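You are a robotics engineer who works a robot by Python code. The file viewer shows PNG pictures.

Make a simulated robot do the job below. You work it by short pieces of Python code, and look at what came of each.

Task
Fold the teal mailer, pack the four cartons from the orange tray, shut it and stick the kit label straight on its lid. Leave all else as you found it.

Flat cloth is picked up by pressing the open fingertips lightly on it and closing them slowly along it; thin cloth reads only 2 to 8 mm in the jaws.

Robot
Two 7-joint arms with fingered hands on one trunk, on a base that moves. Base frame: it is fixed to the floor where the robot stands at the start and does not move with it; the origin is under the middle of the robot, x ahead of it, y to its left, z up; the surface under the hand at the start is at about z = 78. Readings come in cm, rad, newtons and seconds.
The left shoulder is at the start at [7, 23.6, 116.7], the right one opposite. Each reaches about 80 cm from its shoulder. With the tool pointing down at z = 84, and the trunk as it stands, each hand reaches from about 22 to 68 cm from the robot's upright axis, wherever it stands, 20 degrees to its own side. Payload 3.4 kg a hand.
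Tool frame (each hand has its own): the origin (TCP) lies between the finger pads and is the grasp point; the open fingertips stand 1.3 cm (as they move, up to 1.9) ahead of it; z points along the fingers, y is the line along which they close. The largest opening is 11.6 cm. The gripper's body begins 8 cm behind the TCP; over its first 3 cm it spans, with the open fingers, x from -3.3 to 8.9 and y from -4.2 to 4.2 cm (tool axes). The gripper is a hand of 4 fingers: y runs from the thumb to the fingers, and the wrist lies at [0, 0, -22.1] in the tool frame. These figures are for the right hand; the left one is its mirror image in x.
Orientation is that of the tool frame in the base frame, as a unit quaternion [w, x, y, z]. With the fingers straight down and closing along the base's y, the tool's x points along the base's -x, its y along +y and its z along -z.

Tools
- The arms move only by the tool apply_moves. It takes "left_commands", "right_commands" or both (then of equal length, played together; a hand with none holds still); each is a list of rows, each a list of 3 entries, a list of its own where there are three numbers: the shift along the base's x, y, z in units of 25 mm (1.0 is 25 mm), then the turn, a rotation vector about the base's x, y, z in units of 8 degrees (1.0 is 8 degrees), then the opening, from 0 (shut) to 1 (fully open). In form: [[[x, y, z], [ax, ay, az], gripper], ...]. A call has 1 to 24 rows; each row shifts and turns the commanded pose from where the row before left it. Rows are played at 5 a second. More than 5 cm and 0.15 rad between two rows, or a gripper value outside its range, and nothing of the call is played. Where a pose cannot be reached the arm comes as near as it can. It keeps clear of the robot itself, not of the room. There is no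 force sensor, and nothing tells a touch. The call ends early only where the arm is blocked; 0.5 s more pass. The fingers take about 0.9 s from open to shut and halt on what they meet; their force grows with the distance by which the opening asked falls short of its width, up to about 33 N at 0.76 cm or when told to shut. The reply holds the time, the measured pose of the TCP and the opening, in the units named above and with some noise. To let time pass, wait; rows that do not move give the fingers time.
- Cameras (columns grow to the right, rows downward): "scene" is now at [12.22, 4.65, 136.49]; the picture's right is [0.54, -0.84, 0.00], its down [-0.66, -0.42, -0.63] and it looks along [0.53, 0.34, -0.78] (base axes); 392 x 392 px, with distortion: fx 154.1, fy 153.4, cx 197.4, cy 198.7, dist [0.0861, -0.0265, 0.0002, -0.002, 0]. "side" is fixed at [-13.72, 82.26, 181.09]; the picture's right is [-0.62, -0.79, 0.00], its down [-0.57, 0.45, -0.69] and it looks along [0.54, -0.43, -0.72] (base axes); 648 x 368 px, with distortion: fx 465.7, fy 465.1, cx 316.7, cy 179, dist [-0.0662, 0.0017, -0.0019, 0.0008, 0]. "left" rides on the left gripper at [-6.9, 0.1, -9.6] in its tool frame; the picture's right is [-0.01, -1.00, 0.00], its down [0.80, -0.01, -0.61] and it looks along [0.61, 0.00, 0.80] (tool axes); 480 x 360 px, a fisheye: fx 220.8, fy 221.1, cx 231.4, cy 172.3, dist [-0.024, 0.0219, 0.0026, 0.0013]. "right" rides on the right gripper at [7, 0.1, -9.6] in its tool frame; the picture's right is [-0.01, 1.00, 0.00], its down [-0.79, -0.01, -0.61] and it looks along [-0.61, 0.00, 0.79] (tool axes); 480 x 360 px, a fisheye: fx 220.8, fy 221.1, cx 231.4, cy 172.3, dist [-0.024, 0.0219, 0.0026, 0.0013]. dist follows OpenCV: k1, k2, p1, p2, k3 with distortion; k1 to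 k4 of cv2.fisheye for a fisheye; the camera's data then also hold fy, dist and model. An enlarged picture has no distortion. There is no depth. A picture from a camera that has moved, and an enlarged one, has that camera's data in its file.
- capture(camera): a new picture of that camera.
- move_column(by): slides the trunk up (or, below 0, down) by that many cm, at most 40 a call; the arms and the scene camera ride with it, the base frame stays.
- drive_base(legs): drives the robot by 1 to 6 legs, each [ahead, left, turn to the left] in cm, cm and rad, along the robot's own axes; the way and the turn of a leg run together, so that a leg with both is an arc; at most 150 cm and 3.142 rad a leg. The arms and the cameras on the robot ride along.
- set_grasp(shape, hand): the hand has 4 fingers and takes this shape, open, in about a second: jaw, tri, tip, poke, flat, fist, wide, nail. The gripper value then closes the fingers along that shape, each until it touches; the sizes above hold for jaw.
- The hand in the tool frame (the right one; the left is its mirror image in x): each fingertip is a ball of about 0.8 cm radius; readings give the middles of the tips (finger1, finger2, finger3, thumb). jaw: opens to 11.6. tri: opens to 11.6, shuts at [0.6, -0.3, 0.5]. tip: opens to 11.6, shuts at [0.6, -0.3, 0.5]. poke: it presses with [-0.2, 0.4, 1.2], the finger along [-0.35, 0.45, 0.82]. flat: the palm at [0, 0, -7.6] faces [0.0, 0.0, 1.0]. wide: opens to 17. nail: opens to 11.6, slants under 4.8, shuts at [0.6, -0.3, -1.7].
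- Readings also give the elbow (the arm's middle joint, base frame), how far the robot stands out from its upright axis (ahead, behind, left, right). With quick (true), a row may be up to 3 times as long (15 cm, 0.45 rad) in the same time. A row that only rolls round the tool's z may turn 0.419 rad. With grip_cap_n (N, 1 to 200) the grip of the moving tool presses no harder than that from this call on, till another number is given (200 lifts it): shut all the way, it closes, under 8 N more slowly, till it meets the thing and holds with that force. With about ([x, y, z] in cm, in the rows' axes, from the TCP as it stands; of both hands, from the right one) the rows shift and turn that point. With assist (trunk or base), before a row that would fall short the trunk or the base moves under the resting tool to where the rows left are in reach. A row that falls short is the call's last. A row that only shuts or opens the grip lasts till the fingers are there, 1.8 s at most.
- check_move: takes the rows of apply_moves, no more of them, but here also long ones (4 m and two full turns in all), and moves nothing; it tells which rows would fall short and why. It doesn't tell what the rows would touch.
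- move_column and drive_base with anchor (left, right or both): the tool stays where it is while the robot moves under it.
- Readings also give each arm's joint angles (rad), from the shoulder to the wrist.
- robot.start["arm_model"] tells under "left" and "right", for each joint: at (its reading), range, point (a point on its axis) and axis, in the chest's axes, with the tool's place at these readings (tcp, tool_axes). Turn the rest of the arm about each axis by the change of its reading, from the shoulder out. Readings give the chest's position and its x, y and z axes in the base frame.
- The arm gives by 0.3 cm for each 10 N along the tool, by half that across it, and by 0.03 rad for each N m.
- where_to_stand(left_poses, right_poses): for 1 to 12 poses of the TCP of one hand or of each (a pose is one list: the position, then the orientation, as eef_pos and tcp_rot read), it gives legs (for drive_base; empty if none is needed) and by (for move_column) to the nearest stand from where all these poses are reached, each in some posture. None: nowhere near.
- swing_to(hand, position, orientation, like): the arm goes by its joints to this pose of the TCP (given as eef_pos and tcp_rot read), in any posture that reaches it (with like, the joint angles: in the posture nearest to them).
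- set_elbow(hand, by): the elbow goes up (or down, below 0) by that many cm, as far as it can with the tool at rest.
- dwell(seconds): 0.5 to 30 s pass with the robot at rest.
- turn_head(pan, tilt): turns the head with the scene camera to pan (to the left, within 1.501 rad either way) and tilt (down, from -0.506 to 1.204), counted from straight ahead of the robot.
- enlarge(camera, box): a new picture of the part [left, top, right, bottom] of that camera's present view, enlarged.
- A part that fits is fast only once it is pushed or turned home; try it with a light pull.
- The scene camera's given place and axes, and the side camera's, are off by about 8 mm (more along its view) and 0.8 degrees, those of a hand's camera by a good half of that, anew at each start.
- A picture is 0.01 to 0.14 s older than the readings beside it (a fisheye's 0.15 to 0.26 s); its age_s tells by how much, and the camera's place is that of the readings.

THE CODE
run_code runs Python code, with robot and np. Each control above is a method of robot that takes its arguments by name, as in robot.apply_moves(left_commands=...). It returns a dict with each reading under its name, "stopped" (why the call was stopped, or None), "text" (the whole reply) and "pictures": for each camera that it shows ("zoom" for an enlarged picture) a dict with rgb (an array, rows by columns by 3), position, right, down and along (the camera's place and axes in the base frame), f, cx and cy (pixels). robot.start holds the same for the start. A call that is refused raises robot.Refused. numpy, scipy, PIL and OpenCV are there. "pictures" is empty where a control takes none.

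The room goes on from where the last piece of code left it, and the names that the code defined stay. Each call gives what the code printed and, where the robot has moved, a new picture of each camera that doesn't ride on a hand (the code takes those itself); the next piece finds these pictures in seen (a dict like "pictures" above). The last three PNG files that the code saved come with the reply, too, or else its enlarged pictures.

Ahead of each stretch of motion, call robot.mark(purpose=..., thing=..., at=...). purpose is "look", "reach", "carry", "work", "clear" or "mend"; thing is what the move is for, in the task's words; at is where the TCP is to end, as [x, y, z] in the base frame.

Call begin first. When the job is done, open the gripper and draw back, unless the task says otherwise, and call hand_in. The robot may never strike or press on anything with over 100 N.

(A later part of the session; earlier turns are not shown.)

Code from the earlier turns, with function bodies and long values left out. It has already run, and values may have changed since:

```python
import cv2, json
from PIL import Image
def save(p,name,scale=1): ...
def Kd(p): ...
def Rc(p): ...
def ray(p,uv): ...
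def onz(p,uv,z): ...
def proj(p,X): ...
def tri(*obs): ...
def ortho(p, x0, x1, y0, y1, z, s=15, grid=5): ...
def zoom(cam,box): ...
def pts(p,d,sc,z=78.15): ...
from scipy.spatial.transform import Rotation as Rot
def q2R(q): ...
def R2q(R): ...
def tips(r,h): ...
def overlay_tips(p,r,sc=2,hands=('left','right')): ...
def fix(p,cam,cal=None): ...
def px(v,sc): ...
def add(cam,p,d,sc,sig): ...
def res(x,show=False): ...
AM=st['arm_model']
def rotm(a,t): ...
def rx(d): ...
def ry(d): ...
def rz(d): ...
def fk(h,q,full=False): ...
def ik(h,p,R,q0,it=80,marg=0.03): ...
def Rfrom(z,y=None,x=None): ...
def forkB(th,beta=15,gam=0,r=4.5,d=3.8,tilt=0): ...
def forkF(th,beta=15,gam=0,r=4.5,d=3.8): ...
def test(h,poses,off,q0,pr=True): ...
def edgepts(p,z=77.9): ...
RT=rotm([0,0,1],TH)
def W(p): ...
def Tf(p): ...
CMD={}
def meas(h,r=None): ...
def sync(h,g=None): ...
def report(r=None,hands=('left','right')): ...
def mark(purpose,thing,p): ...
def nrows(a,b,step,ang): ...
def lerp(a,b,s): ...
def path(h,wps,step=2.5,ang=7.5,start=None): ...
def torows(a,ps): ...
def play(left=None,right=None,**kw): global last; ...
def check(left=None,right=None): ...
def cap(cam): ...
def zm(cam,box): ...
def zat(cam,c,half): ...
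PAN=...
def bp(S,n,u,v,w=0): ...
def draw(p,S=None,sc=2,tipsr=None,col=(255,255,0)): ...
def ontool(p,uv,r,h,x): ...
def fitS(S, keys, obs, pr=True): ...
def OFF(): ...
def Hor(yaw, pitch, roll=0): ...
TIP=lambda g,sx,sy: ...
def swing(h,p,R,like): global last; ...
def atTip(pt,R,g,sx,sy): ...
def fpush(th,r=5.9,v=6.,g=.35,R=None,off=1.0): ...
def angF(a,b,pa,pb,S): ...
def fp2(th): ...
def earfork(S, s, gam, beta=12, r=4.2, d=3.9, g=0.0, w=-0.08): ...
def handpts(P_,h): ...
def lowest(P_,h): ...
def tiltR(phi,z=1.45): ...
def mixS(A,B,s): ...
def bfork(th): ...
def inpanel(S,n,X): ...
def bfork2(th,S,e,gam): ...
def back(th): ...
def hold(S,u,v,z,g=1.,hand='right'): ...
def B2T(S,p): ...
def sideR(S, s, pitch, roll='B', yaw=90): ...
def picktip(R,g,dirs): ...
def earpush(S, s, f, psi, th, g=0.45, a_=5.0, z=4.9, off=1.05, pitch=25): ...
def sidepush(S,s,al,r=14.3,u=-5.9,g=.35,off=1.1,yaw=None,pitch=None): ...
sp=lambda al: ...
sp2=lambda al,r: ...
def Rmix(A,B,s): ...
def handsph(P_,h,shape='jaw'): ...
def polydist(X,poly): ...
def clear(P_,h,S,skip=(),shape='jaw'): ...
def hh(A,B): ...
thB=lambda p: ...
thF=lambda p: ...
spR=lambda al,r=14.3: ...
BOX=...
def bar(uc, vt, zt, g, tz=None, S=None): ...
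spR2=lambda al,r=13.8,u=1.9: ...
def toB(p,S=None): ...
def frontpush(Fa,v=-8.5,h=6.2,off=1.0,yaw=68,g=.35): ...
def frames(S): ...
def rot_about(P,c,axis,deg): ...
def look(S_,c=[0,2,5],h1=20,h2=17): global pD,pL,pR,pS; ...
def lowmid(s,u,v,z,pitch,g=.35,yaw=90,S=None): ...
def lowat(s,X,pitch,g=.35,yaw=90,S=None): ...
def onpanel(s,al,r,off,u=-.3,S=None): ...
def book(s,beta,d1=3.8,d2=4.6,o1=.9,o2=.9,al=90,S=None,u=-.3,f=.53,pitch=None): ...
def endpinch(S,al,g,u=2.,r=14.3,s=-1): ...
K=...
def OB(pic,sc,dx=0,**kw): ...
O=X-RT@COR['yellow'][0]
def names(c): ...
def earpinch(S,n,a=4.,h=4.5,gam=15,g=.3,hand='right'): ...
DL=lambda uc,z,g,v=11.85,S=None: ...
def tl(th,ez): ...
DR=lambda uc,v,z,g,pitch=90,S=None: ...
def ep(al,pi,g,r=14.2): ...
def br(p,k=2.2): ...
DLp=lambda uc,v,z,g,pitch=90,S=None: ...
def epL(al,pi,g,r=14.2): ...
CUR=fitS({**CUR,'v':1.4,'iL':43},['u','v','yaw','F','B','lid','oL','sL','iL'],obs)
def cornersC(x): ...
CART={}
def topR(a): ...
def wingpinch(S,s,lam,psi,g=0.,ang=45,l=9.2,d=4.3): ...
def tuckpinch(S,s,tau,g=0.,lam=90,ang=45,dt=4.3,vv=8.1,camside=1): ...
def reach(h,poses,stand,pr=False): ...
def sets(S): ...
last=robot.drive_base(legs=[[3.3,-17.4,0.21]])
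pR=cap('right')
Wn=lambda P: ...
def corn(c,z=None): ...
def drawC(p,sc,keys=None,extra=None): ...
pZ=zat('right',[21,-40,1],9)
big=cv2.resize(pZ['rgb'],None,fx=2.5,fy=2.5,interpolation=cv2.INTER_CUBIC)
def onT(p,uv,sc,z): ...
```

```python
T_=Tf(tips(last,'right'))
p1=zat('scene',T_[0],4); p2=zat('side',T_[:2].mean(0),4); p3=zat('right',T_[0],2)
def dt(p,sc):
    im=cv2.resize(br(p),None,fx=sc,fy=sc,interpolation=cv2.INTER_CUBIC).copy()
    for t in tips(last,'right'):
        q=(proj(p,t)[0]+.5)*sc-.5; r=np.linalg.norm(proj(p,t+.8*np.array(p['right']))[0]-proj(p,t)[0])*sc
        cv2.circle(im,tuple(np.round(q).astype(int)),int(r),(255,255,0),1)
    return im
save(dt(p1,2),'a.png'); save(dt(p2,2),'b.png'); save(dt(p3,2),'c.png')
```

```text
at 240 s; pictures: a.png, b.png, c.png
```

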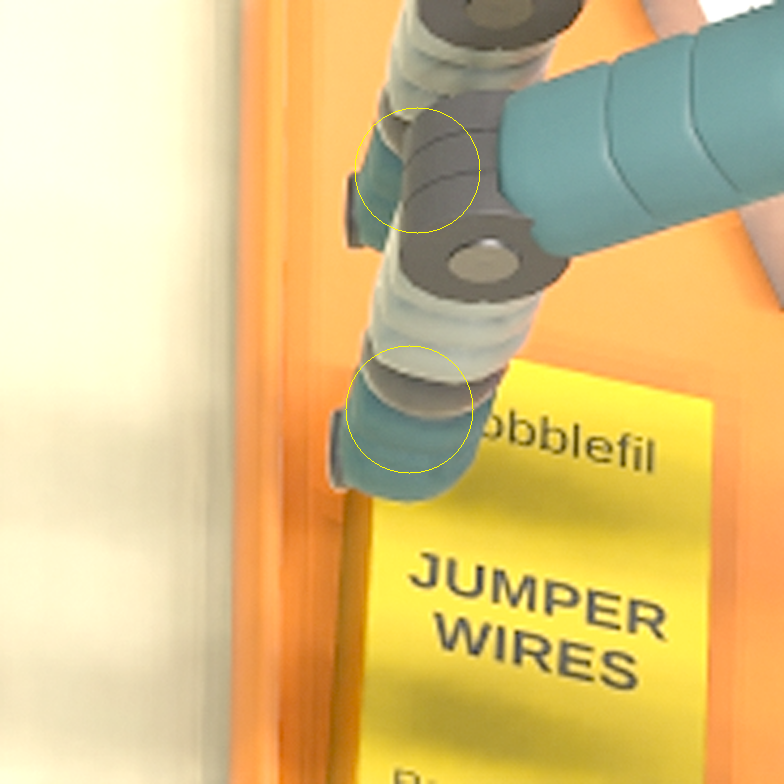

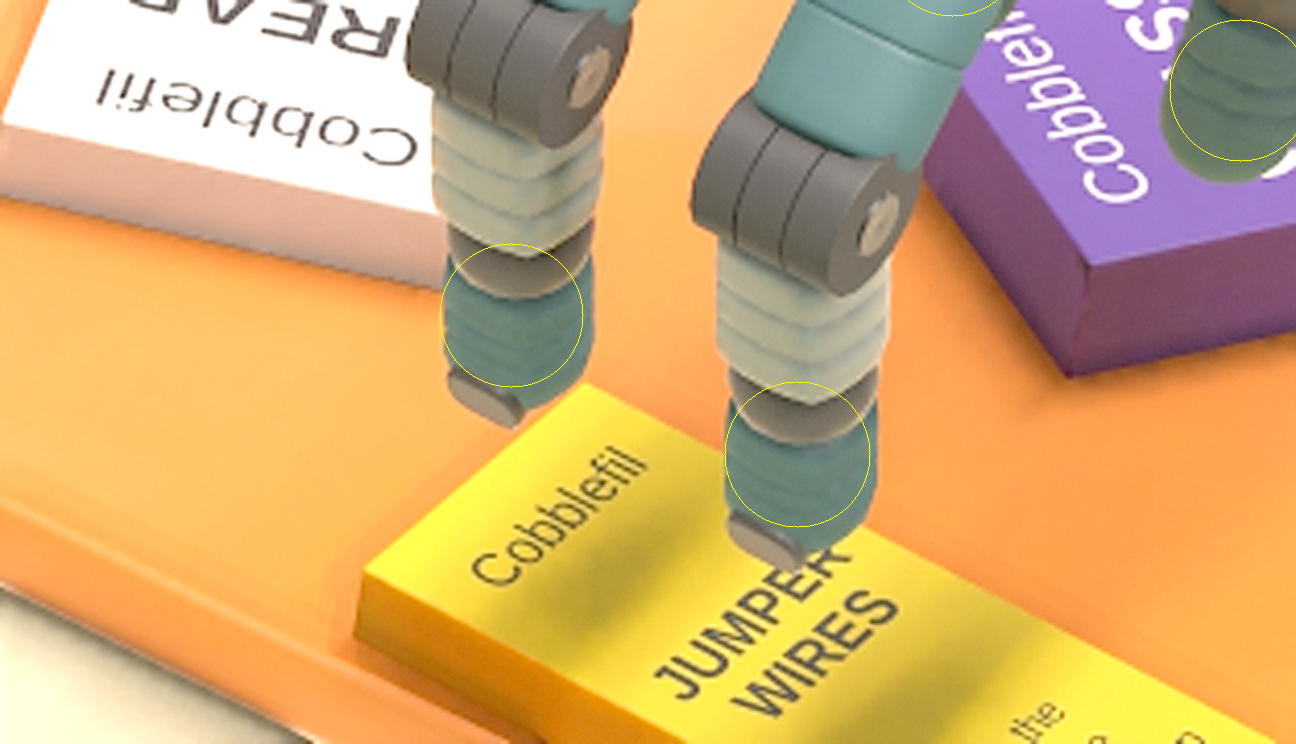

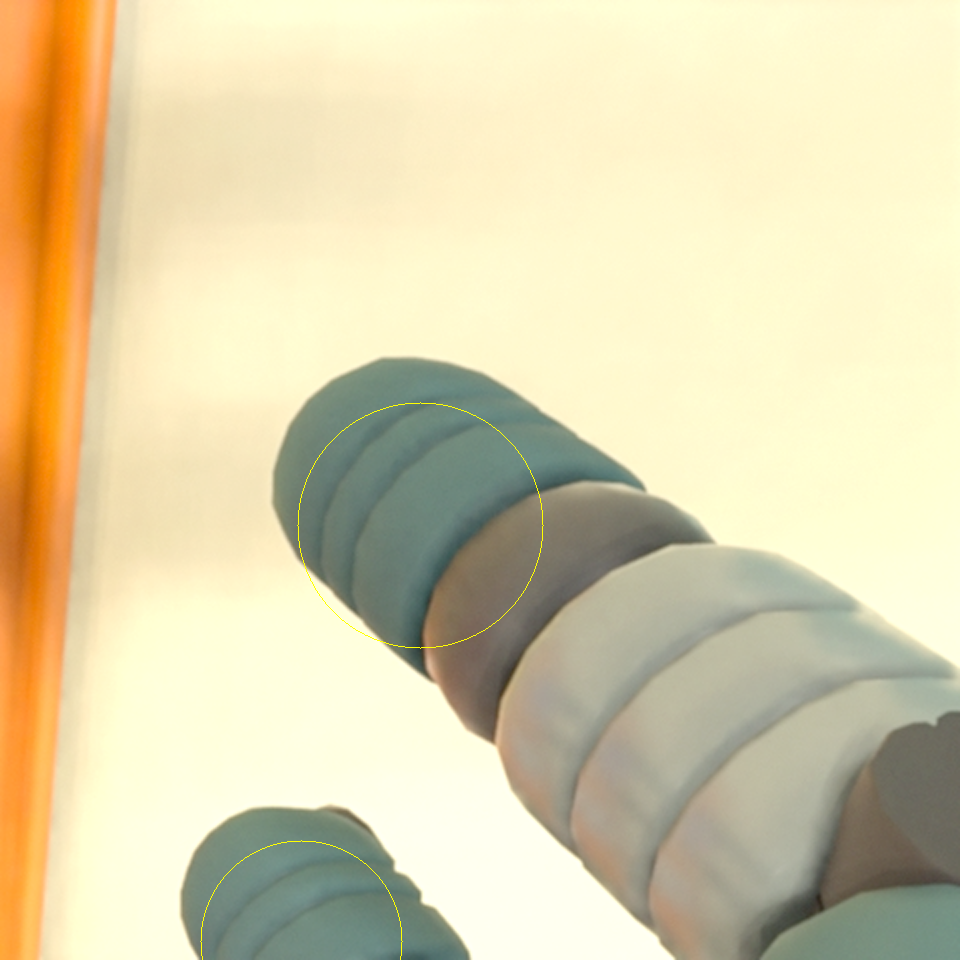

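```python
for n in PAN: print(n,PAN[n][0],PAN[n][1],PAN[n][2],np.array(PAN[n][3]).round(2).tolist())
print(K)
```

```text
base None None None [[-7.8, -12.1], [7.8, -12.1], [7.8, 12.1], [-7.8, 12.1]]
F base (-7.8, 0) (0, 1) [[-7.8, -11.85], [-15.42, -11.85], [-15.42, 11.85], [-7.8, 11.85]]
B base (7.8, 0) (0, -1) [[7.8, -11.85], [15.42, -11.85], [15.42, 11.85], [7.8, 11.85]]
lid B (15.42, 0) (0, -1) [[15.42, -11.05], [30.4, -11.05], [30.4, 11.05], [15.42, 11.05]]
tuck lid (30.4, 0) (0, -1) [[30.4, -10.5], [35.8, -10.45], [36.9, -10.0], [37.35, -9.0], [37.35, 9.0], [36.9, 10.0], [35.8, 10.45], [30.4, 10.5]]
eFL F (0, 11.85) (1, 0) [[-7.95, 11.85], [-8.05, 18.6], [-8.44, 19.03], [-13.57, 19.05], [-14.9, 16.5], [-15.2, 11.85]]
eBL B (0, 11.85) (1, 0) [[7.95, 11.85], [8.05, 18.6], [8.44, 19.03], [13.57, 19.05], [14.9, 16.5], [15.2, 11.85]]
oL base (0, 12.1) (1, 0) [[-7.8, 12.1], [-7.8, 19.9], [7.8, 19.9], [7.8, 12.1]]
sL oL (0, 19.9) (1, 0) [[-7.48, 19.9], [-7.48, 20.72], [7.48, 20.72], [7.48, 19.9]]
iL sL (0, 20.72) (1, 0) [[-7.48, 20.72], [-7.07, 28.0], [-5.6, 28.0], [-5.4, 28.42], [-2.7, 28.42], [-2.5, 28.0], [2.5, 28.0], [2.7, 28.42], [5.4, 28.42], [5.6, 28.0], [7.07, 28.0], [7.48, 20.72]]
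wL lid (0, 11.05) (1, 0) [[15.6, 11.05], [15.9, 12.5], [17.0, 14.2], [19.2, 16.2], [22.0, 17.78], [27.25, 17.78], [29.55, 11.05]]
eFR F (0, -11.85) (-1, 0) [[-7.95, -11.85], [-8.05, -18.6], [-8.44, -19.03], [-13.57, -19.05], [-14.9, -16.5], [-15.2, -11.85]]
eBR B (0, -11.85) (-1, 0) [[7.95, -11.85], [8.05, -18.6], [8.44, -19.03], [13.57, -19.05], [14.9, -16.5], [15.2, -11.85]]
oR base (0, -12.1) (-1, 0) [[-7.8, -12.1], [-7.8, -19.9], [7.8, -19.9], [7.8, -12.1]]
sR oR (0, -19.9) (-1, 0) [[-7.48, -19.9], [-7.48, -20.72], [7.48, -20.72], [7.48, -19.9]]
iR sR (0, -20.72) (-1, 0) [[-7.48, -20.72], [-7.07, -28.0], [-5.6, -28.0], [-5.4, -28.42], [-2.7, -28.42], [-2.5, -28.0], [2.5, -28.0], [2.7, -28.42], [5.4, -28.42], [5.6, -28.0], [7.07, -28.0], [7.48, -20.72]]
wR lid (0, -11.05) (-1, 0) [[15.6, -11.05], [15.9, -12.5], [17.0, -14.2], [19.2, -16.2], [22.0, -17.78], [27.25, -17.78], [29.55, -11.05]]
{'FRt': ('F', (-15.42, -11.85)), 'FLt': ('F', (-15.42, 11.85)), 'BRt': ('B', (15.42, -11.85)), 'BLt': ('B', (15.42, 11.85)), 'FRb': ('base', (-7.8, -12)), 'FLb': ('base', (-7.8, 12)), 'BRb': ('base', (7.8, -12)), 'BLb': ('base', (7.8, 12)), 'eBRt': ('eBR', (13.57, -19.05)), 'eBRb': ('eBR', (8.44, -19.03)), 'eFRt': ('eFR', (-13.57, -19.05)), 'eFRb': ('eFR', (-8.44, -19.03)), 'eBLt': ('eBL', (13.57, 19.05)), 'eBLb': ('eBL', (8.44, 19.03)), 'eFLt': ('eFL', (-13.57, 19.05)), 'eFLb': ('eFL', (-8.44, 19.03)), 'oRf': ('oR', (-7.8, -19.9)), 'oRb': ('oR', (7.8, -19.9)), 'oLf': ('oL', (-7.8, 19.9)), 'oLb': ('oL', (7.8, 19.9)), 'iRf': ('iR', (-7.07, -28)), 'iRb': ('iR', (7.07, -28)), 'iLf': ('iL', (-7.07, 28)), 'iLb': ('iL', (7.07, 28)), 'wR1': ('wR', (27.25, -17.78)), 'wR2': ('wR', (22, -17.78)), 'wL1': ('wL', (27.25, 17.78)), 'wL2': ('wL', (22, 17.78)), 'lidL': ('lid', (30.4, 11.05)), 'lidR':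 ('lid', (30.4, -11.05))}
at 240 s; pictures: none, as the robot has not moved
```

```python
CART['yellow']=np.array([20.98,-40.21,-3.6,10.0,4.45,1.43])
Ry=topR(-3.6); e=np.array([.1,.1,.05])
mark('reach','yellow carton',[21.1,-41.85,1.9])
pr=path('right',[([21.2,-40.55,4.6]-e,Ry,.47,2),([21.2,-40.6,2.95]-e,Ry,.47,2),([21.15,-41.35,2.8]-e,Ry,.47,2),([21.1,-41.85,1.95]-e,Ry,.47,2)])
play(right=pr); report(hands=['right'])
pZ=zat('right',[21,-41,1],9); pD=zat('side',[21,-41,1.5],7); pS=zat('scene',[21,-41,1.5],8)
save(drawC(pZ,2),'a.png'); save(drawC(pD,2),'b.png'); save(drawC(pS,2),'c.png')
```

```text
right p [ 21.04 -41.54   2.43] err [0.04 0.41 0.53] rot err [ 0.8 -0.3  0.1] w 5.58 q [0.867, 1.269, -1.213, 1.868, 1.29, -1.311, -0.7]
   tips [[19.28, -37.67, 2.09], [23.19, -37.95, 2.09], [22.73, -45.23, 1.9], [18.94, -44.88, 2.01]]
t 242.2 chest [-27.1 -16.8  38.9]
at 242 s; pictures: scene, side, a.png, b.png, c.png
```

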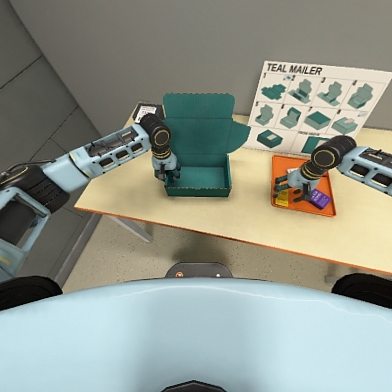

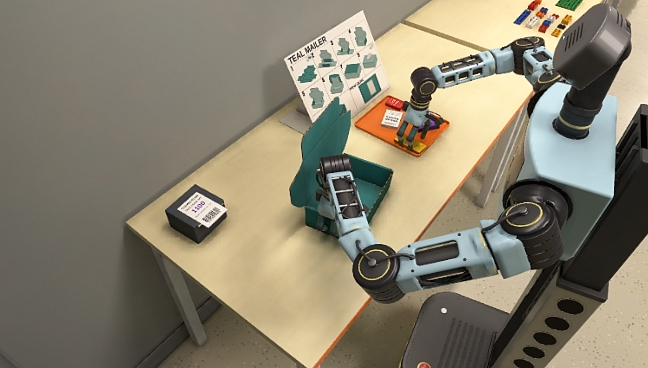

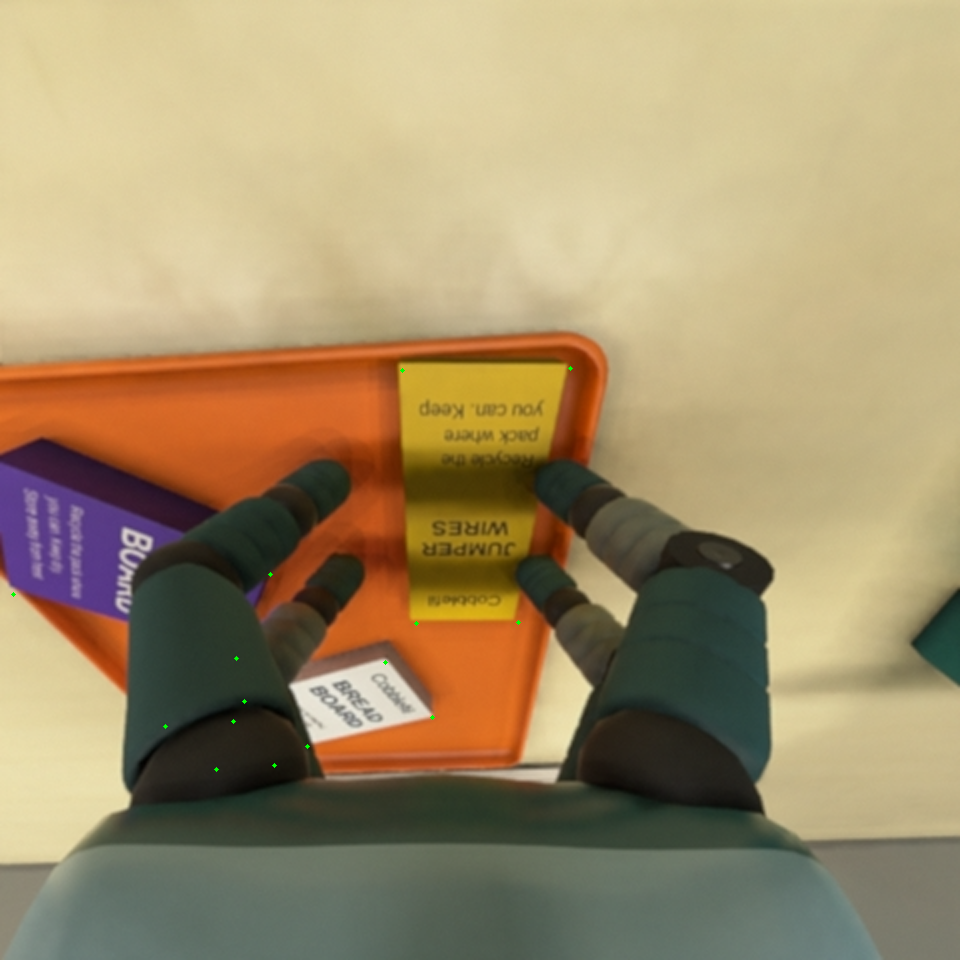

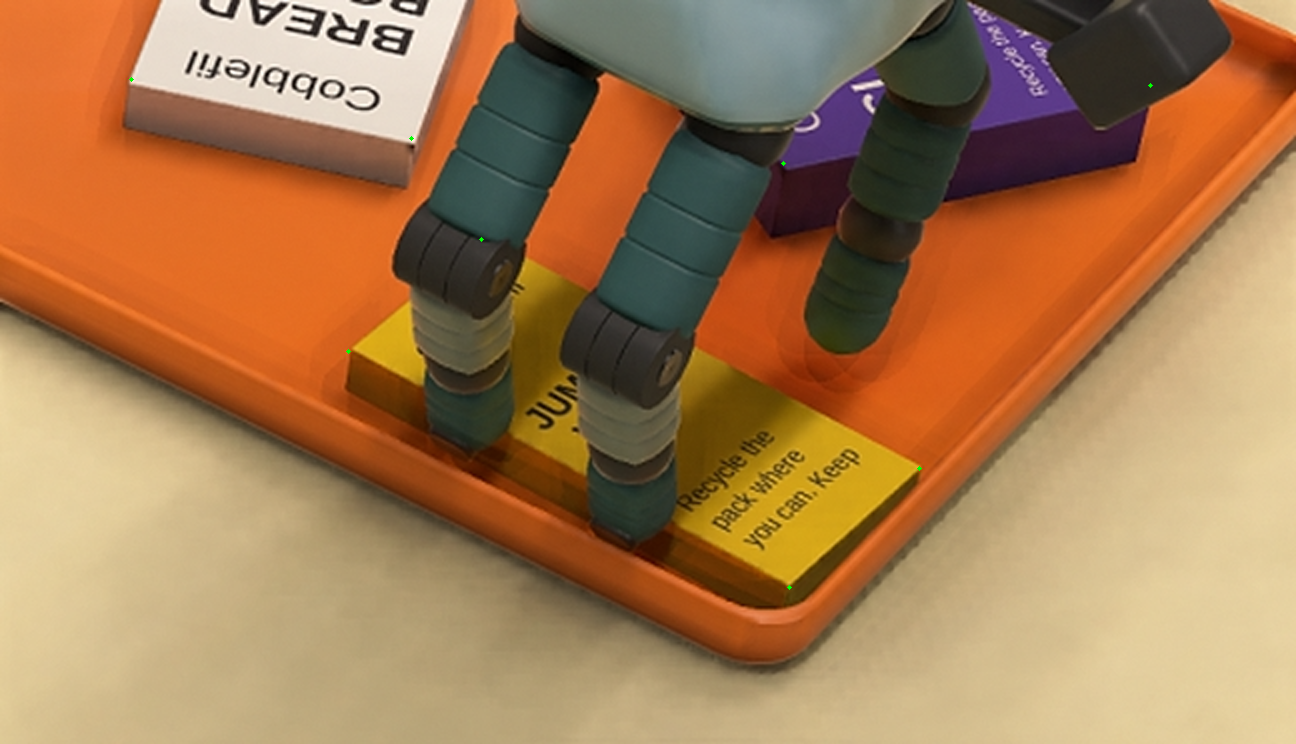

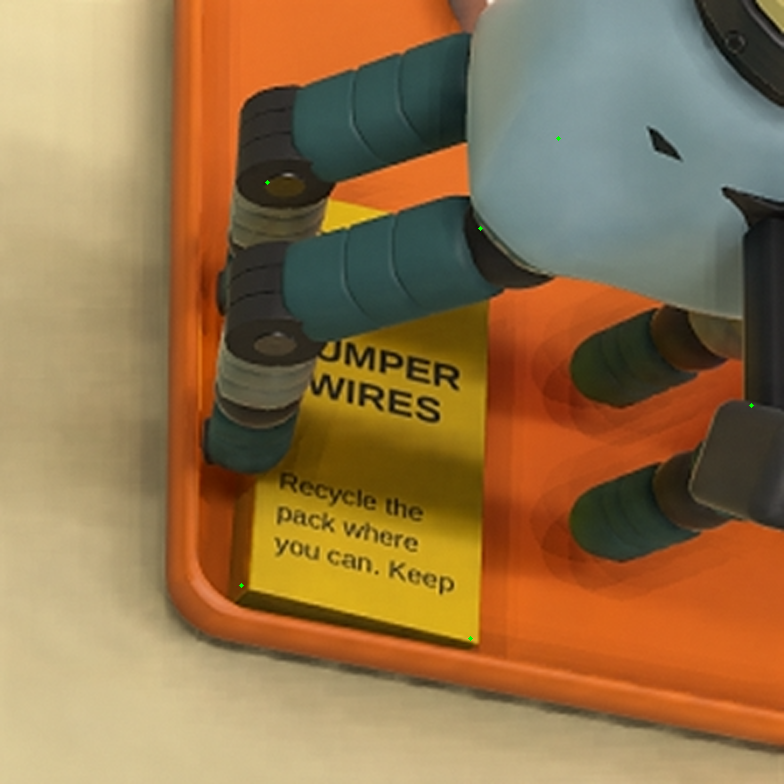

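```python
mark('work','yellow carton',[21.1,-42.2,2.4])
pr=path('right',[([21.15,-41.8,2.36]-e*[1,1,0],Ry,.47,1),([21.25,-42.25,2.36]-e*[1,1,0],Ry,.435,3)])
play(right=pr); report(hands=['right'])
pZ=zat('right',[21,-41,1],9); pD=zat('side',[21,-41,1.5],7); pS=zat('scene',[21,-41,1.5],8)
save(drawC(pZ,2),'a.png'); save(drawC(pD,2),'b.png'); save(drawC(pS,2),'c.png')
```

```text
right p [ 21.06 -42.3    2.17] err [-0.09  0.05 -0.19] rot err [ 0.  0. -0.] w 5.07 q [0.867, 1.272, -1.213, 1.862, 1.285, -1.323, -0.705]
   tips [[19.4, -38.86, 1.69], [23.12, -39.03, 1.67], [22.77, -45.73, 1.71], [18.96, -45.47, 1.76]]
t 243.4 chest [-26.8 -16.9  38.9]
at 243 s; pictures: scene, side, a.png, b.png, c.png
```

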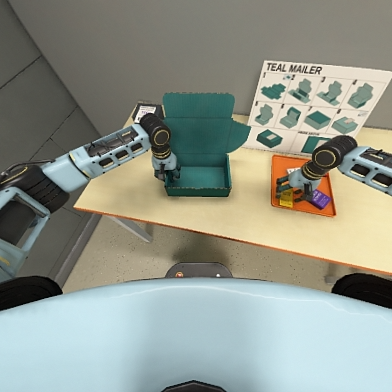

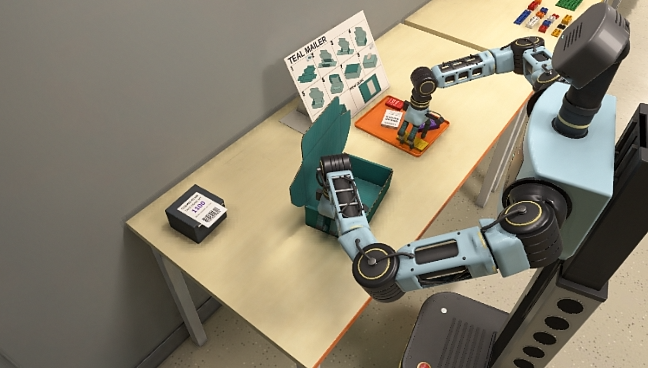

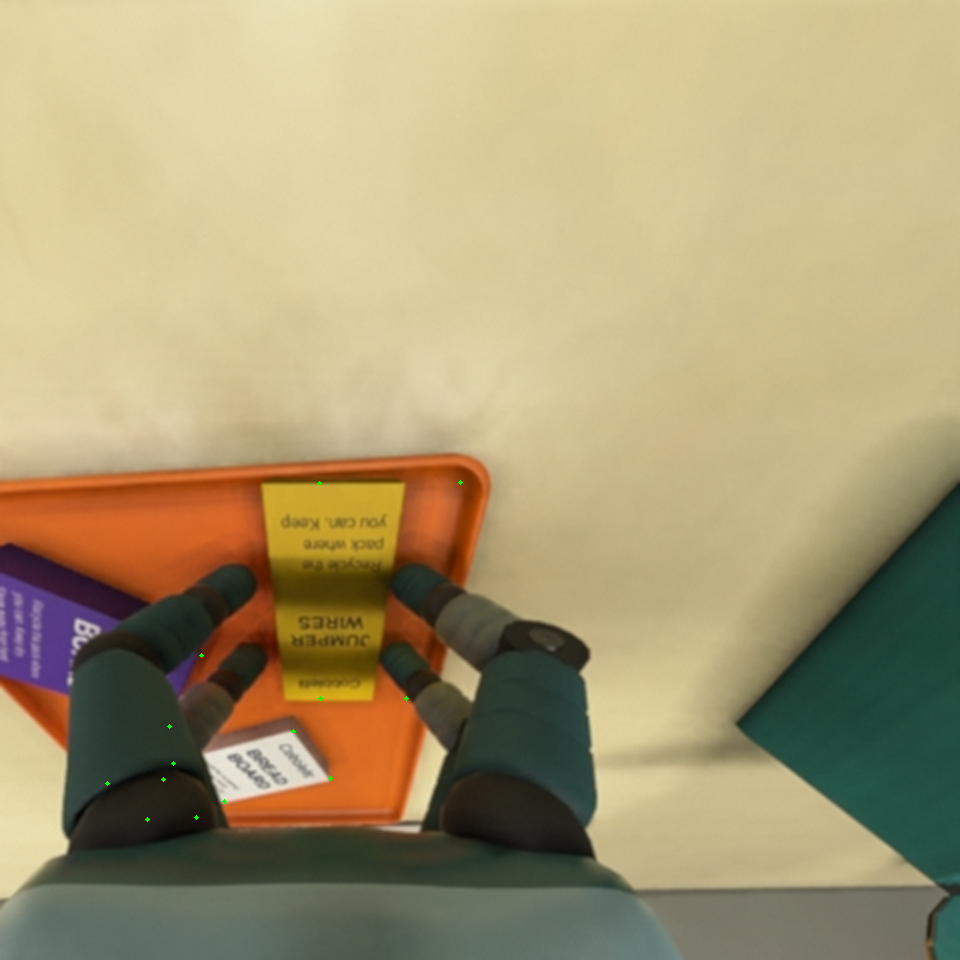

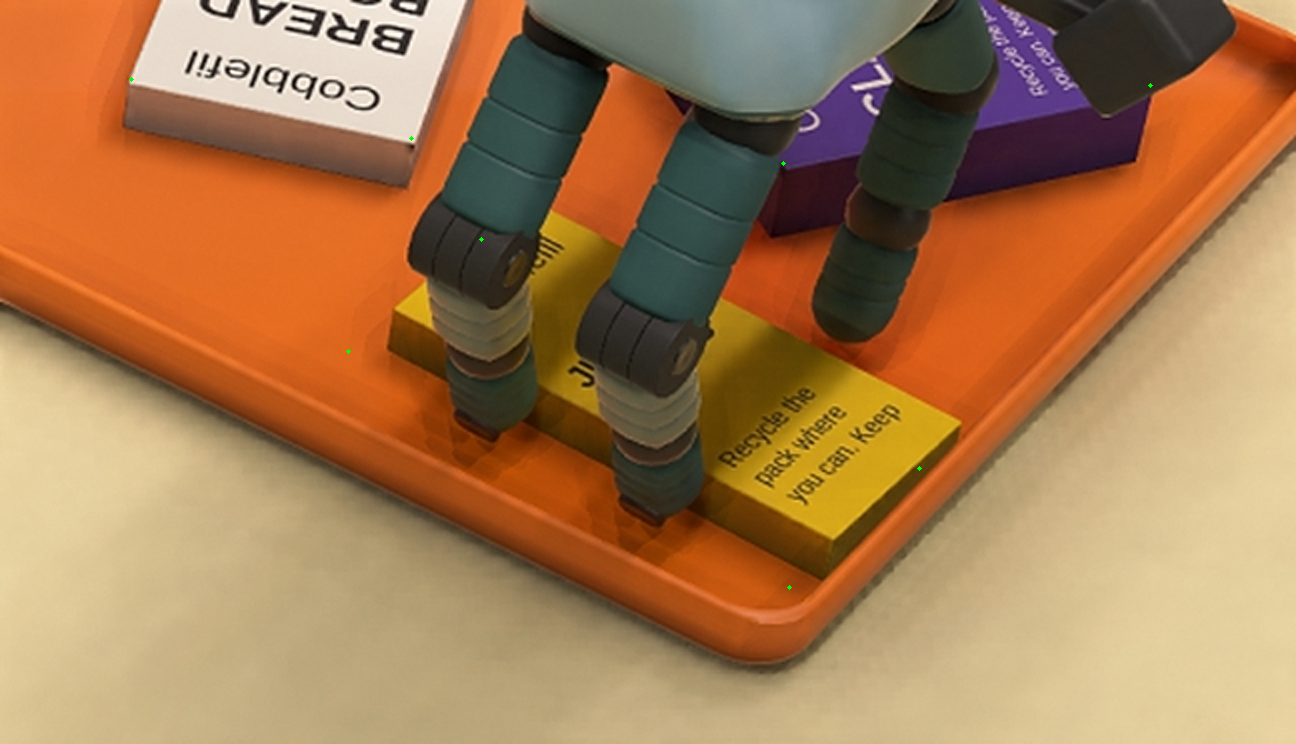

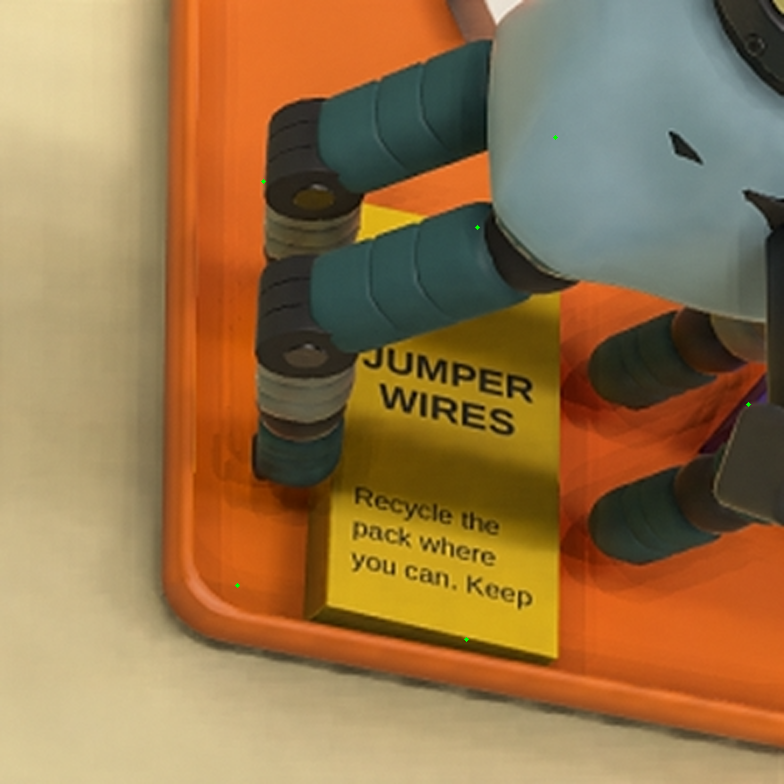

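```python
mark('reach','yellow carton',[21.1,-42.3,1.8])
play(right=path('right',[([21.15,-42.3,1.85],Ry,.435,1)])); report(hands=['right'])
play(right=path('right',[(None,None,0,1)]),grip_cap_n=8); report(hands=['right'])
mark('carry','yellow carton',B2T(BOX,[-.3,-4.7,1.8]))
play(right=path('right',[([21.25,-42.2,3.0],Ry,0,2),([21.3,-41.5,6.0],Ry,0,2)])); report(hands=['right'])
pZ=zat('right',[21,-41.5,5],7); pD=zat('side',[21,-41,5],9); pS=zat('scene',[21,-41,5],8)
save(drawC(pZ,2),'a.png'); save(drawC(pD,2),'b.png'); save(drawC(pS,2),'c.png')
```

```text
right p [ 21.11 -42.32   1.86] err [-0.04 -0.02  0.01] rot err [ 0.  0. -0.] w 5.07 q [0.862, 1.267, -1.216, 1.855, 1.279, -1.314, -0.705]
   tips [[19.45, -38.88, 1.38], [23.17, -39.06, 1.36], [22.81, -45.76, 1.4], [19.01, -45.5, 1.45]]
t 243.8 chest [-26.8 -16.9  38.9]
right p [ 21.07 -42.34   1.85] err [-0.08 -0.04 -0.  ] rot err [-0.1  0.  -0. ] w 4.12 q [0.862, 1.267, -1.216, 1.857, 1.278, -1.314, -0.705]
   tips [[19.28, -39.45, 1.45], [23.18, -39.71, 1.48], [22.8, -45.28, 1.49], [19.09, -44.98, 1.51]]
t 245.0 chest [-26.9 -16.9  38.9]
right p [ 21.12 -41.39   5.95] err [-0.18  0.11 -0.05] rot err [-0.1 -0.1 -0. ] w 4.07 q [0.918, 1.286, -1.166, 1.916, 1.326, -1.417, -0.682]
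   tips [[19.33, -38.49, 5.55], [23.23, -38.76, 5.59], [22.86, -44.2, 5.56], [19.14, -44.03, 5.6]]
t 246.3 chest [-26.8 -16.9  38.9]
at 246 s; pictures: scene, side, a.png, b.png, c.png
```

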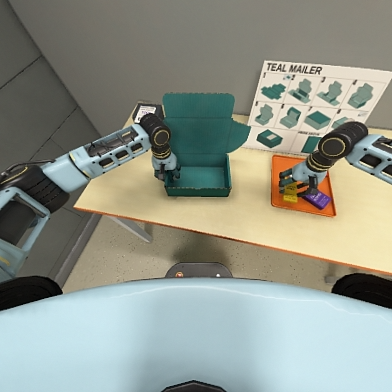

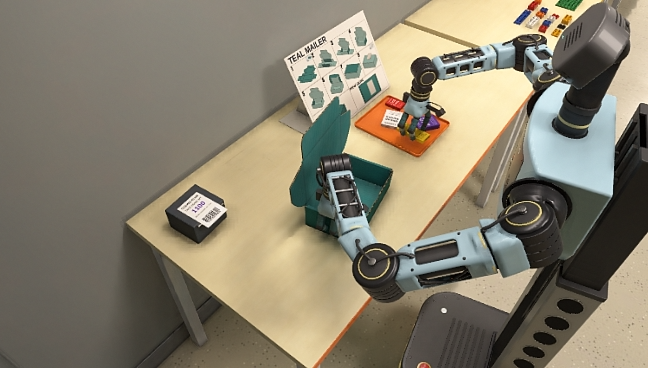

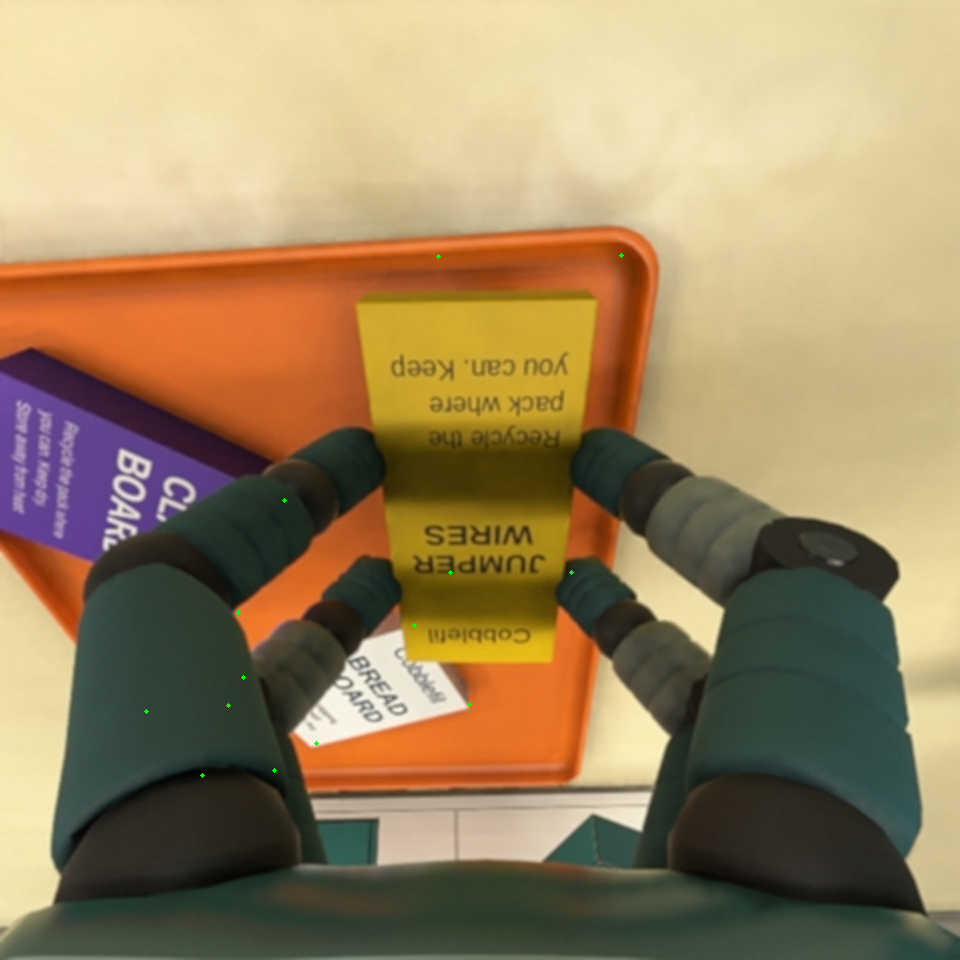

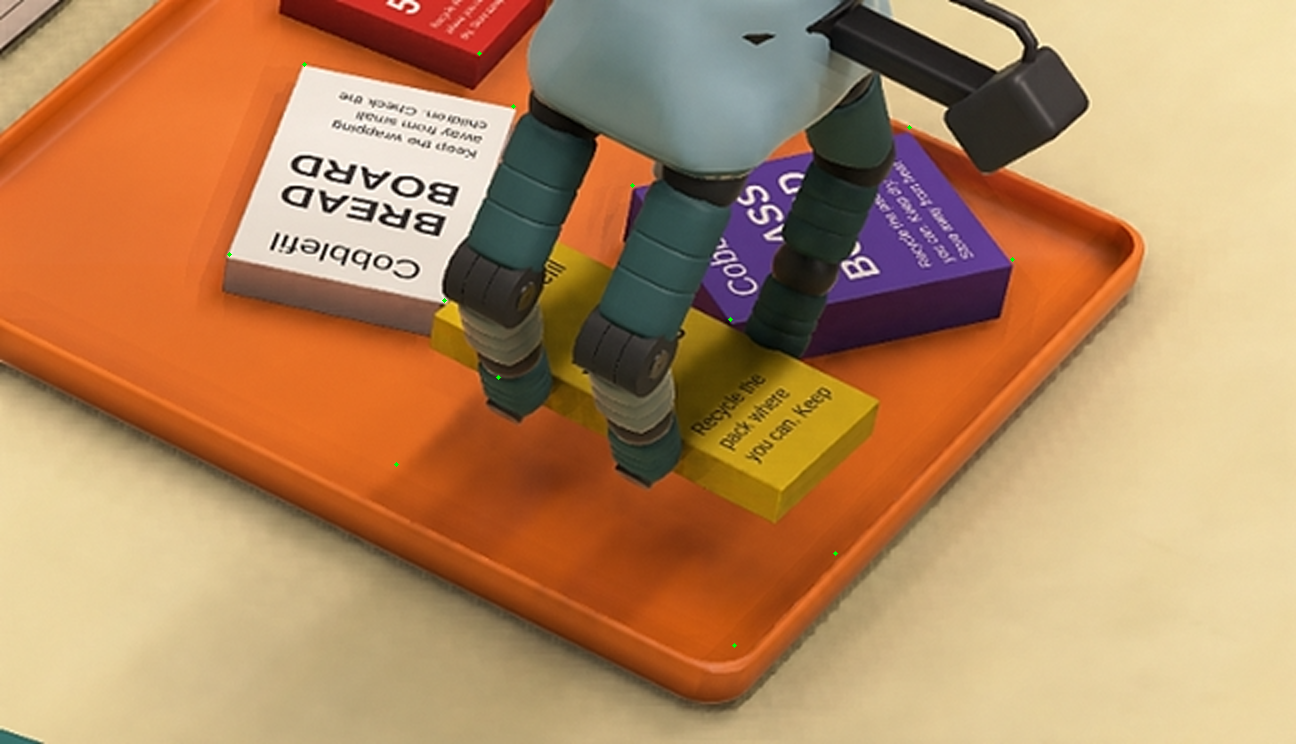

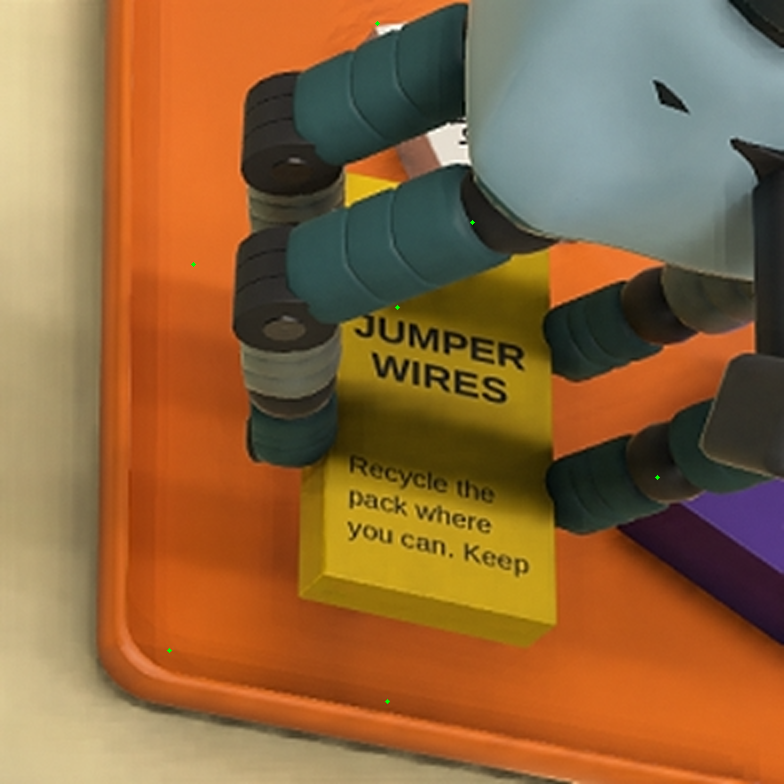

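```python
def arc(h,wps,step=2.5,ang=7.5,start=None,rad=3.):
    """path through waypoints with rounded corners, resampled evenly"""
    a=start or CMD[h]; Ps=[a]+[[np.array(w[0],float),w[1],w[2]] for w in wps]
    D=[]
    for i in range(len(Ps)-1):
        n=max(2,int(max(np.linalg.norm(Ps[i+1][0]-Ps[i][0])/.25,np.degrees(Rot.from_matrix(Ps[i+1][1]@Ps[i][1].T).magnitude())/ang*step/.25)))
        D+=[lerp(Ps[i],Ps[i+1],j/n) for j in range(n)]
    D.append(Ps[-1]); X=np.array([d[0] for d in D]); k=int(rad/.25); Y=X.copy()
    for i in range(len(X)):
        m=min(k,i,len(X)-1-i); Y[i]=X[i-m:i+m+1].mean(0)
    n=int(np.ceil((len(D)-1)*.25/step)); idx=np.round(np.linspace(0,len(D)-1,n+1)).astype(int)[1:]
    return [[Y[i],D[i][1],D[i][2]] for i in idx]
def minclear(ps,h,S,skip=('base',)):
    c=[clear(P,h,S,skip) for P in ps]; i=int(np.argmin([x[0] for x in c])); return i,c[i],toB(ps[i][0]).round(1)
BOX['yaw']=10.7; CUR['yaw']=10.7
Rb=topR(10.7)
p1=arc('right',[([21.5,-33,11.8],Ry,0),(B2T(BOX,[-.3,-4.5,11.8]),Rb,0),(B2T(BOX,[-.3,-4.5,3.2]),Rb,0)])+[[B2T(BOX,[-.3,-4.5,2.3]),Rb,0],[B2T(BOX,[-.3,-4.5,1.9]),Rb,0]]
print(len(p1),minclear(p1,'right',CUR),min(hh(CMD['left'],P) for P in p1))
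for P in p1: print(toB(P[0]).round(1),end=' ')
check(right=p1)
Rr=topR(93.3)
st=[p1[-1][0],Rb,.44]
p2=arc('right',[(B2T(BOX,[-.3,-4.5,11.3]),Rb,.44),([23.5,-27,11.3],topR(40),.6),([35.5,-53,10],topR(88),.65),([36.2,-55.7,7],Rr,.65)],start=st)
print(len(p2),minclear(p2,'right',CUR)); check(right=p1+p2)
print(reach('right',[p2[-1],[np.array([36.2,-55.7,1.85]),Rr,0],[B2T(BOX,[-.3,-4.5,12]),topR(100.7),0],[B2T(BOX,[-.3,-4.5,3]),topR(100.7),0]],(-27,-16.8,38.9,12),True))
```

```text
19 (17, (1.8, 'iR', 'pip'), array([-0.3, -4.5,  2.3])) (6.2, 'pip', 'pip')
[ -6.3 -32.3   7.4] [ -5.9 -30.5   8.7] [ -5.4 -28.5  10.1] [ -5.  -26.6  11.1] [ -4.5 -24.3  11.7] [ -4.  -21.9  11.8] [ -3.6 -19.7  11.8] [ -3.  -17.2  11.8] [ -2.6 -15.   11.8] [ -2.  -12.6  11.8] [ -1.6 -10.4  11.8] [-1.  -7.9 11.8] [-0.6 -5.8 11.4] [-0.4 -4.8 10.3] [-0.3 -4.5  8. ] [-0.3 -4.5  5.7] [-0.3 -4.5  3.2] [-0.3 -4.5  2.3] [-0.3 -4.5  1.9] every row is in reach
right fingertips at the last pose, as now bent (base frame): [[49.5, 18.4, 79.3], [52.9, 20.0, 79.3], [55.2, 15.0, 79.3], [51.8, 13.3, 79.3]]
24 (0, (1.4, 'iR', 'pip'), array([-0.3, -4.5,  4.4]))
right hand would fall short: row 24 (row 24: joint 7 at its end (1 is at the shoulder); short by 1.9 cm and 0.052 rad; another posture of the arm reaches the last pose; with assist the robot looks for a place from which the rows are in reach)
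right fingertips at the last pose, as now bent (base frame): [[74.7, -26.0, 84.4], [73.6, -22.4, 84.4], [78.8, -20.8, 84.4], [80.0, -24.4, 84.4]]
    0.0 [ 1.55  0.93 -1.96  0.82 -1.29  1.27  0.  ]
    0.0 [ 1.36  0.85 -1.83  0.67 -1.33  1.21 -0.06]
    0.0 [ 1.61  0.34 -1.77  1.46 -1.51  1.39  1.14]
    0.0 [ 1.43  0.29 -1.82  1.36 -1.64  1.26  1.12]
(0.0, 0.6)
at 246 s; pictures: scene, side
```

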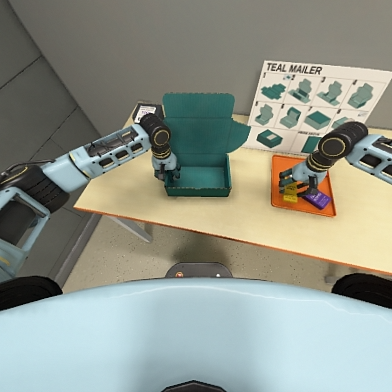

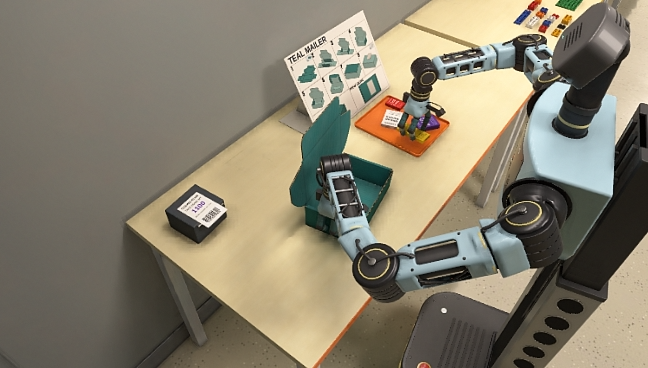

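```python
def chk(h,ps):
    r=robot.check_move(**{h+'_commands':torows(CMD[h],ps)}); return r['text'].split('\n')[0][:230]
for k,yaws in (('red',(93.3,-86.7,3.3)),('white',(-70.7,109.3,19.3)),('purple',(55.8,-124.2,-34.2))):
    c=CART[k]
    for a in yaws:
        ps=path('right',[([c[0],c[1],9],topR(a),.6)],step=5,ang=15)+[[np.array([c[0],c[1],z]),topR(a),.6] for z in (5,1.85)]
        print(k,a,chk('right',ps))
for a in (100.7,-79.3):
    ps=path('right',[(B2T(BOX,[-.3,-4.5,12]),topR(a),.6)],step=5,ang=15)+[[B2T(BOX,[-.3,-4.5,z]),topR(a),.6] for z in (7,3)]
    print('box',a,chk('right',ps))
ps=path('right',[(B2T(BOX,[-.3,4.3,12]),Rb,.6)],step=5,ang=15)+[[B2T(BOX,[-.3,4.3,z]),Rb,.6] for z in (7,1.8)]
print('box left',chk('right',ps)); print(AM['right']['range'])
```

```text
red 93.3 right hand would fall short: row 7, 8, 9 (row 7: joint 7 at its end (1 is at the shoulder); short by 0.8 cm and 0.07 rad; another posture of the arm reaches the last pose; with assist the robot looks for a place from which the row
red -86.7 every row is in reach
red 3.3 every row is in reach
white -70.7 every row is in reach
white 109.3 right hand would fall short: row 9, 10 (row 9: joint 7 at its end (1 is at the shoulder); short by 3.1 cm and 0.017 rad; another posture of the arm reaches the last pose; with assist the robot looks for a place from which the rows
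white 19.3 every row is in reach
purple 55.8 every row is in reach
purple -124.2 every row is in reach
purple -34.2 every row is in reach
box 100.7 every row is in reach
box -79.3 every row is in reach
box left right hand would fall short: row 8, 9, 10 (row 8: the arm would meet the other arm; short by 0.9 cm and 0.0 rad; the last pose is in reach with the trunk moved by -30.0 cm; with assist the robot looks for a place from which the ro
[[-1.15192, 2.96706], [-0.40143, 2.56563], [-2.56563, 2.56563], [0.03491, 2.51327], [-2.86234, 2.86234], [-2.00713, 2.00713], [-3.00197, 3.00197]]
at 246 s; pictures: scene, side
```

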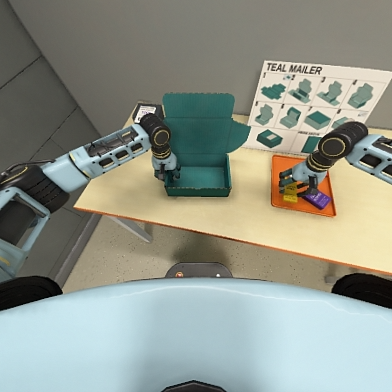

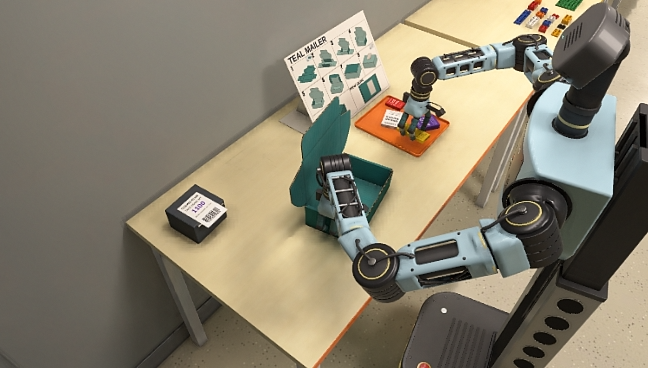

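```python
def back(P,d,g=None): return [P[0]-d*P[1][:,2],P[1],P[2] if g is None else g]
WL=wingpinch(CUR,1,93,0)
L0=CMD['left']; 
pl=path('left',[(None,None,.22,2)])
pl+=arc('left',[(L0[0]+[0,.2,7.0],L0[1],.22),back(WL,7,.35)],start=pl[-1],rad=1.5)
print(len(pl),[clear(P,'left',CUR,('base',)) for P in pl[::2]])
check(left=pl)
c=CART['white']; Rw=topR(-70.7)
st=[p1[-1][0],Rb,.44]
p2=arc('right',[(B2T(BOX,[-.3,-4.5,11.3]),Rb,.44),([23.5,-28,11.3],topR(-30),.55),([31.5,-45.5,9.5],topR(-66),.62),([c[0],c[1],7],Rw,.62)],start=st)
print(len(p2),minclear(p2,'right',CUR)); check(right=p1+p2)
print(min(hh(pl[min(i,len(pl)-1)],P) for i,P in enumerate(p2)))
```

```text
18 [(0.2, 'iL', 'tip'), (0.6, 'iL', 'tip'), (1.7, 'sL', 'tip'), (2.5, 'wL', 'body'), (0.3, 'wL', 'pip'), (-0.8, 'wL', 'fin'), (-0.9, 'wL', 'tip'), (-0.6, 'wL', 'tip'), (2.4, 'wL', 'tip')]
every row is in reach
left fingertips at the last pose, as now bent (base frame): [[51.8, 42.1, 101.3], [50.6, 44.6, 98.6], [48.7, 43.8, 98.8], [49.9, 41.3, 101.4]]
20 (0, (1.4, 'iR', 'pip'), array([-0.3, -4.5,  4.4]))
every row is in reach
right fingertips at the last pose, as now bent (base frame): [[72.6, -13.2, 84.4], [74.7, -16.4, 84.4], [70.1, -19.4, 84.4], [67.9, -16.2, 84.4]]
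(5.4, 'pip', 'pip')
at 246 s; pictures: scene, side
```

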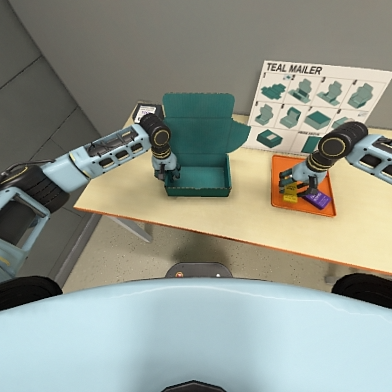

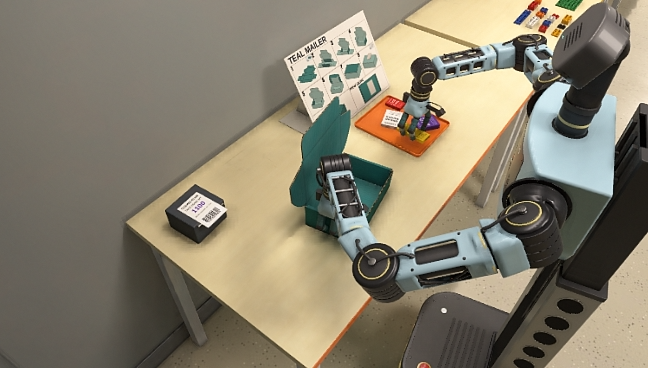

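```python
PK=back(WL,7,.35)
pl=path('left',[(None,None,.22,2)])
pl+=arc('left',[(L0[0]+[0,.2,7.0],L0[1],.22),(B2T(BOX,[1.5,20.5,17.5]),lerp(L0,PK,.6)[1],.3),PK],start=pl[-1],rad=1.5)
print(len(pl),minclear(pl[4:],'left',CUR)); check(left=pl)
mark('carry','yellow carton',p1[-1][0])
play(right=p1); report(hands=['right'])
look(CUR,[0,-3,3],14,14)
```

```text
18 (11, (0.8, 'wL', 'tip'), array([ 5.9, 20.6, 20.5]))
every row is in reach
left fingertips at the last pose, as now bent (base frame): [[51.7, 42.1, 101.3], [50.5, 44.6, 98.7], [48.6, 43.7, 98.8], [49.8, 41.3, 101.4]]
right p [ 22.02 -10.99   1.86] err [-0.02 -0.02 -0.04] rot err [0.  0.1 0.2] w 4.07 q [1.087, 0.305, -1.365, 1.363, 1.112, -1.52, -0.529]
   tips [[19.56, -8.63, 1.48], [23.4, -7.92, 1.5], [24.41, -13.28, 1.46], [20.76, -14.04, 1.51]]
t 251.1 chest [-26.9 -16.7  38.9]
at 251 s; pictures: scene, side, a.png, b.png, c.png
```

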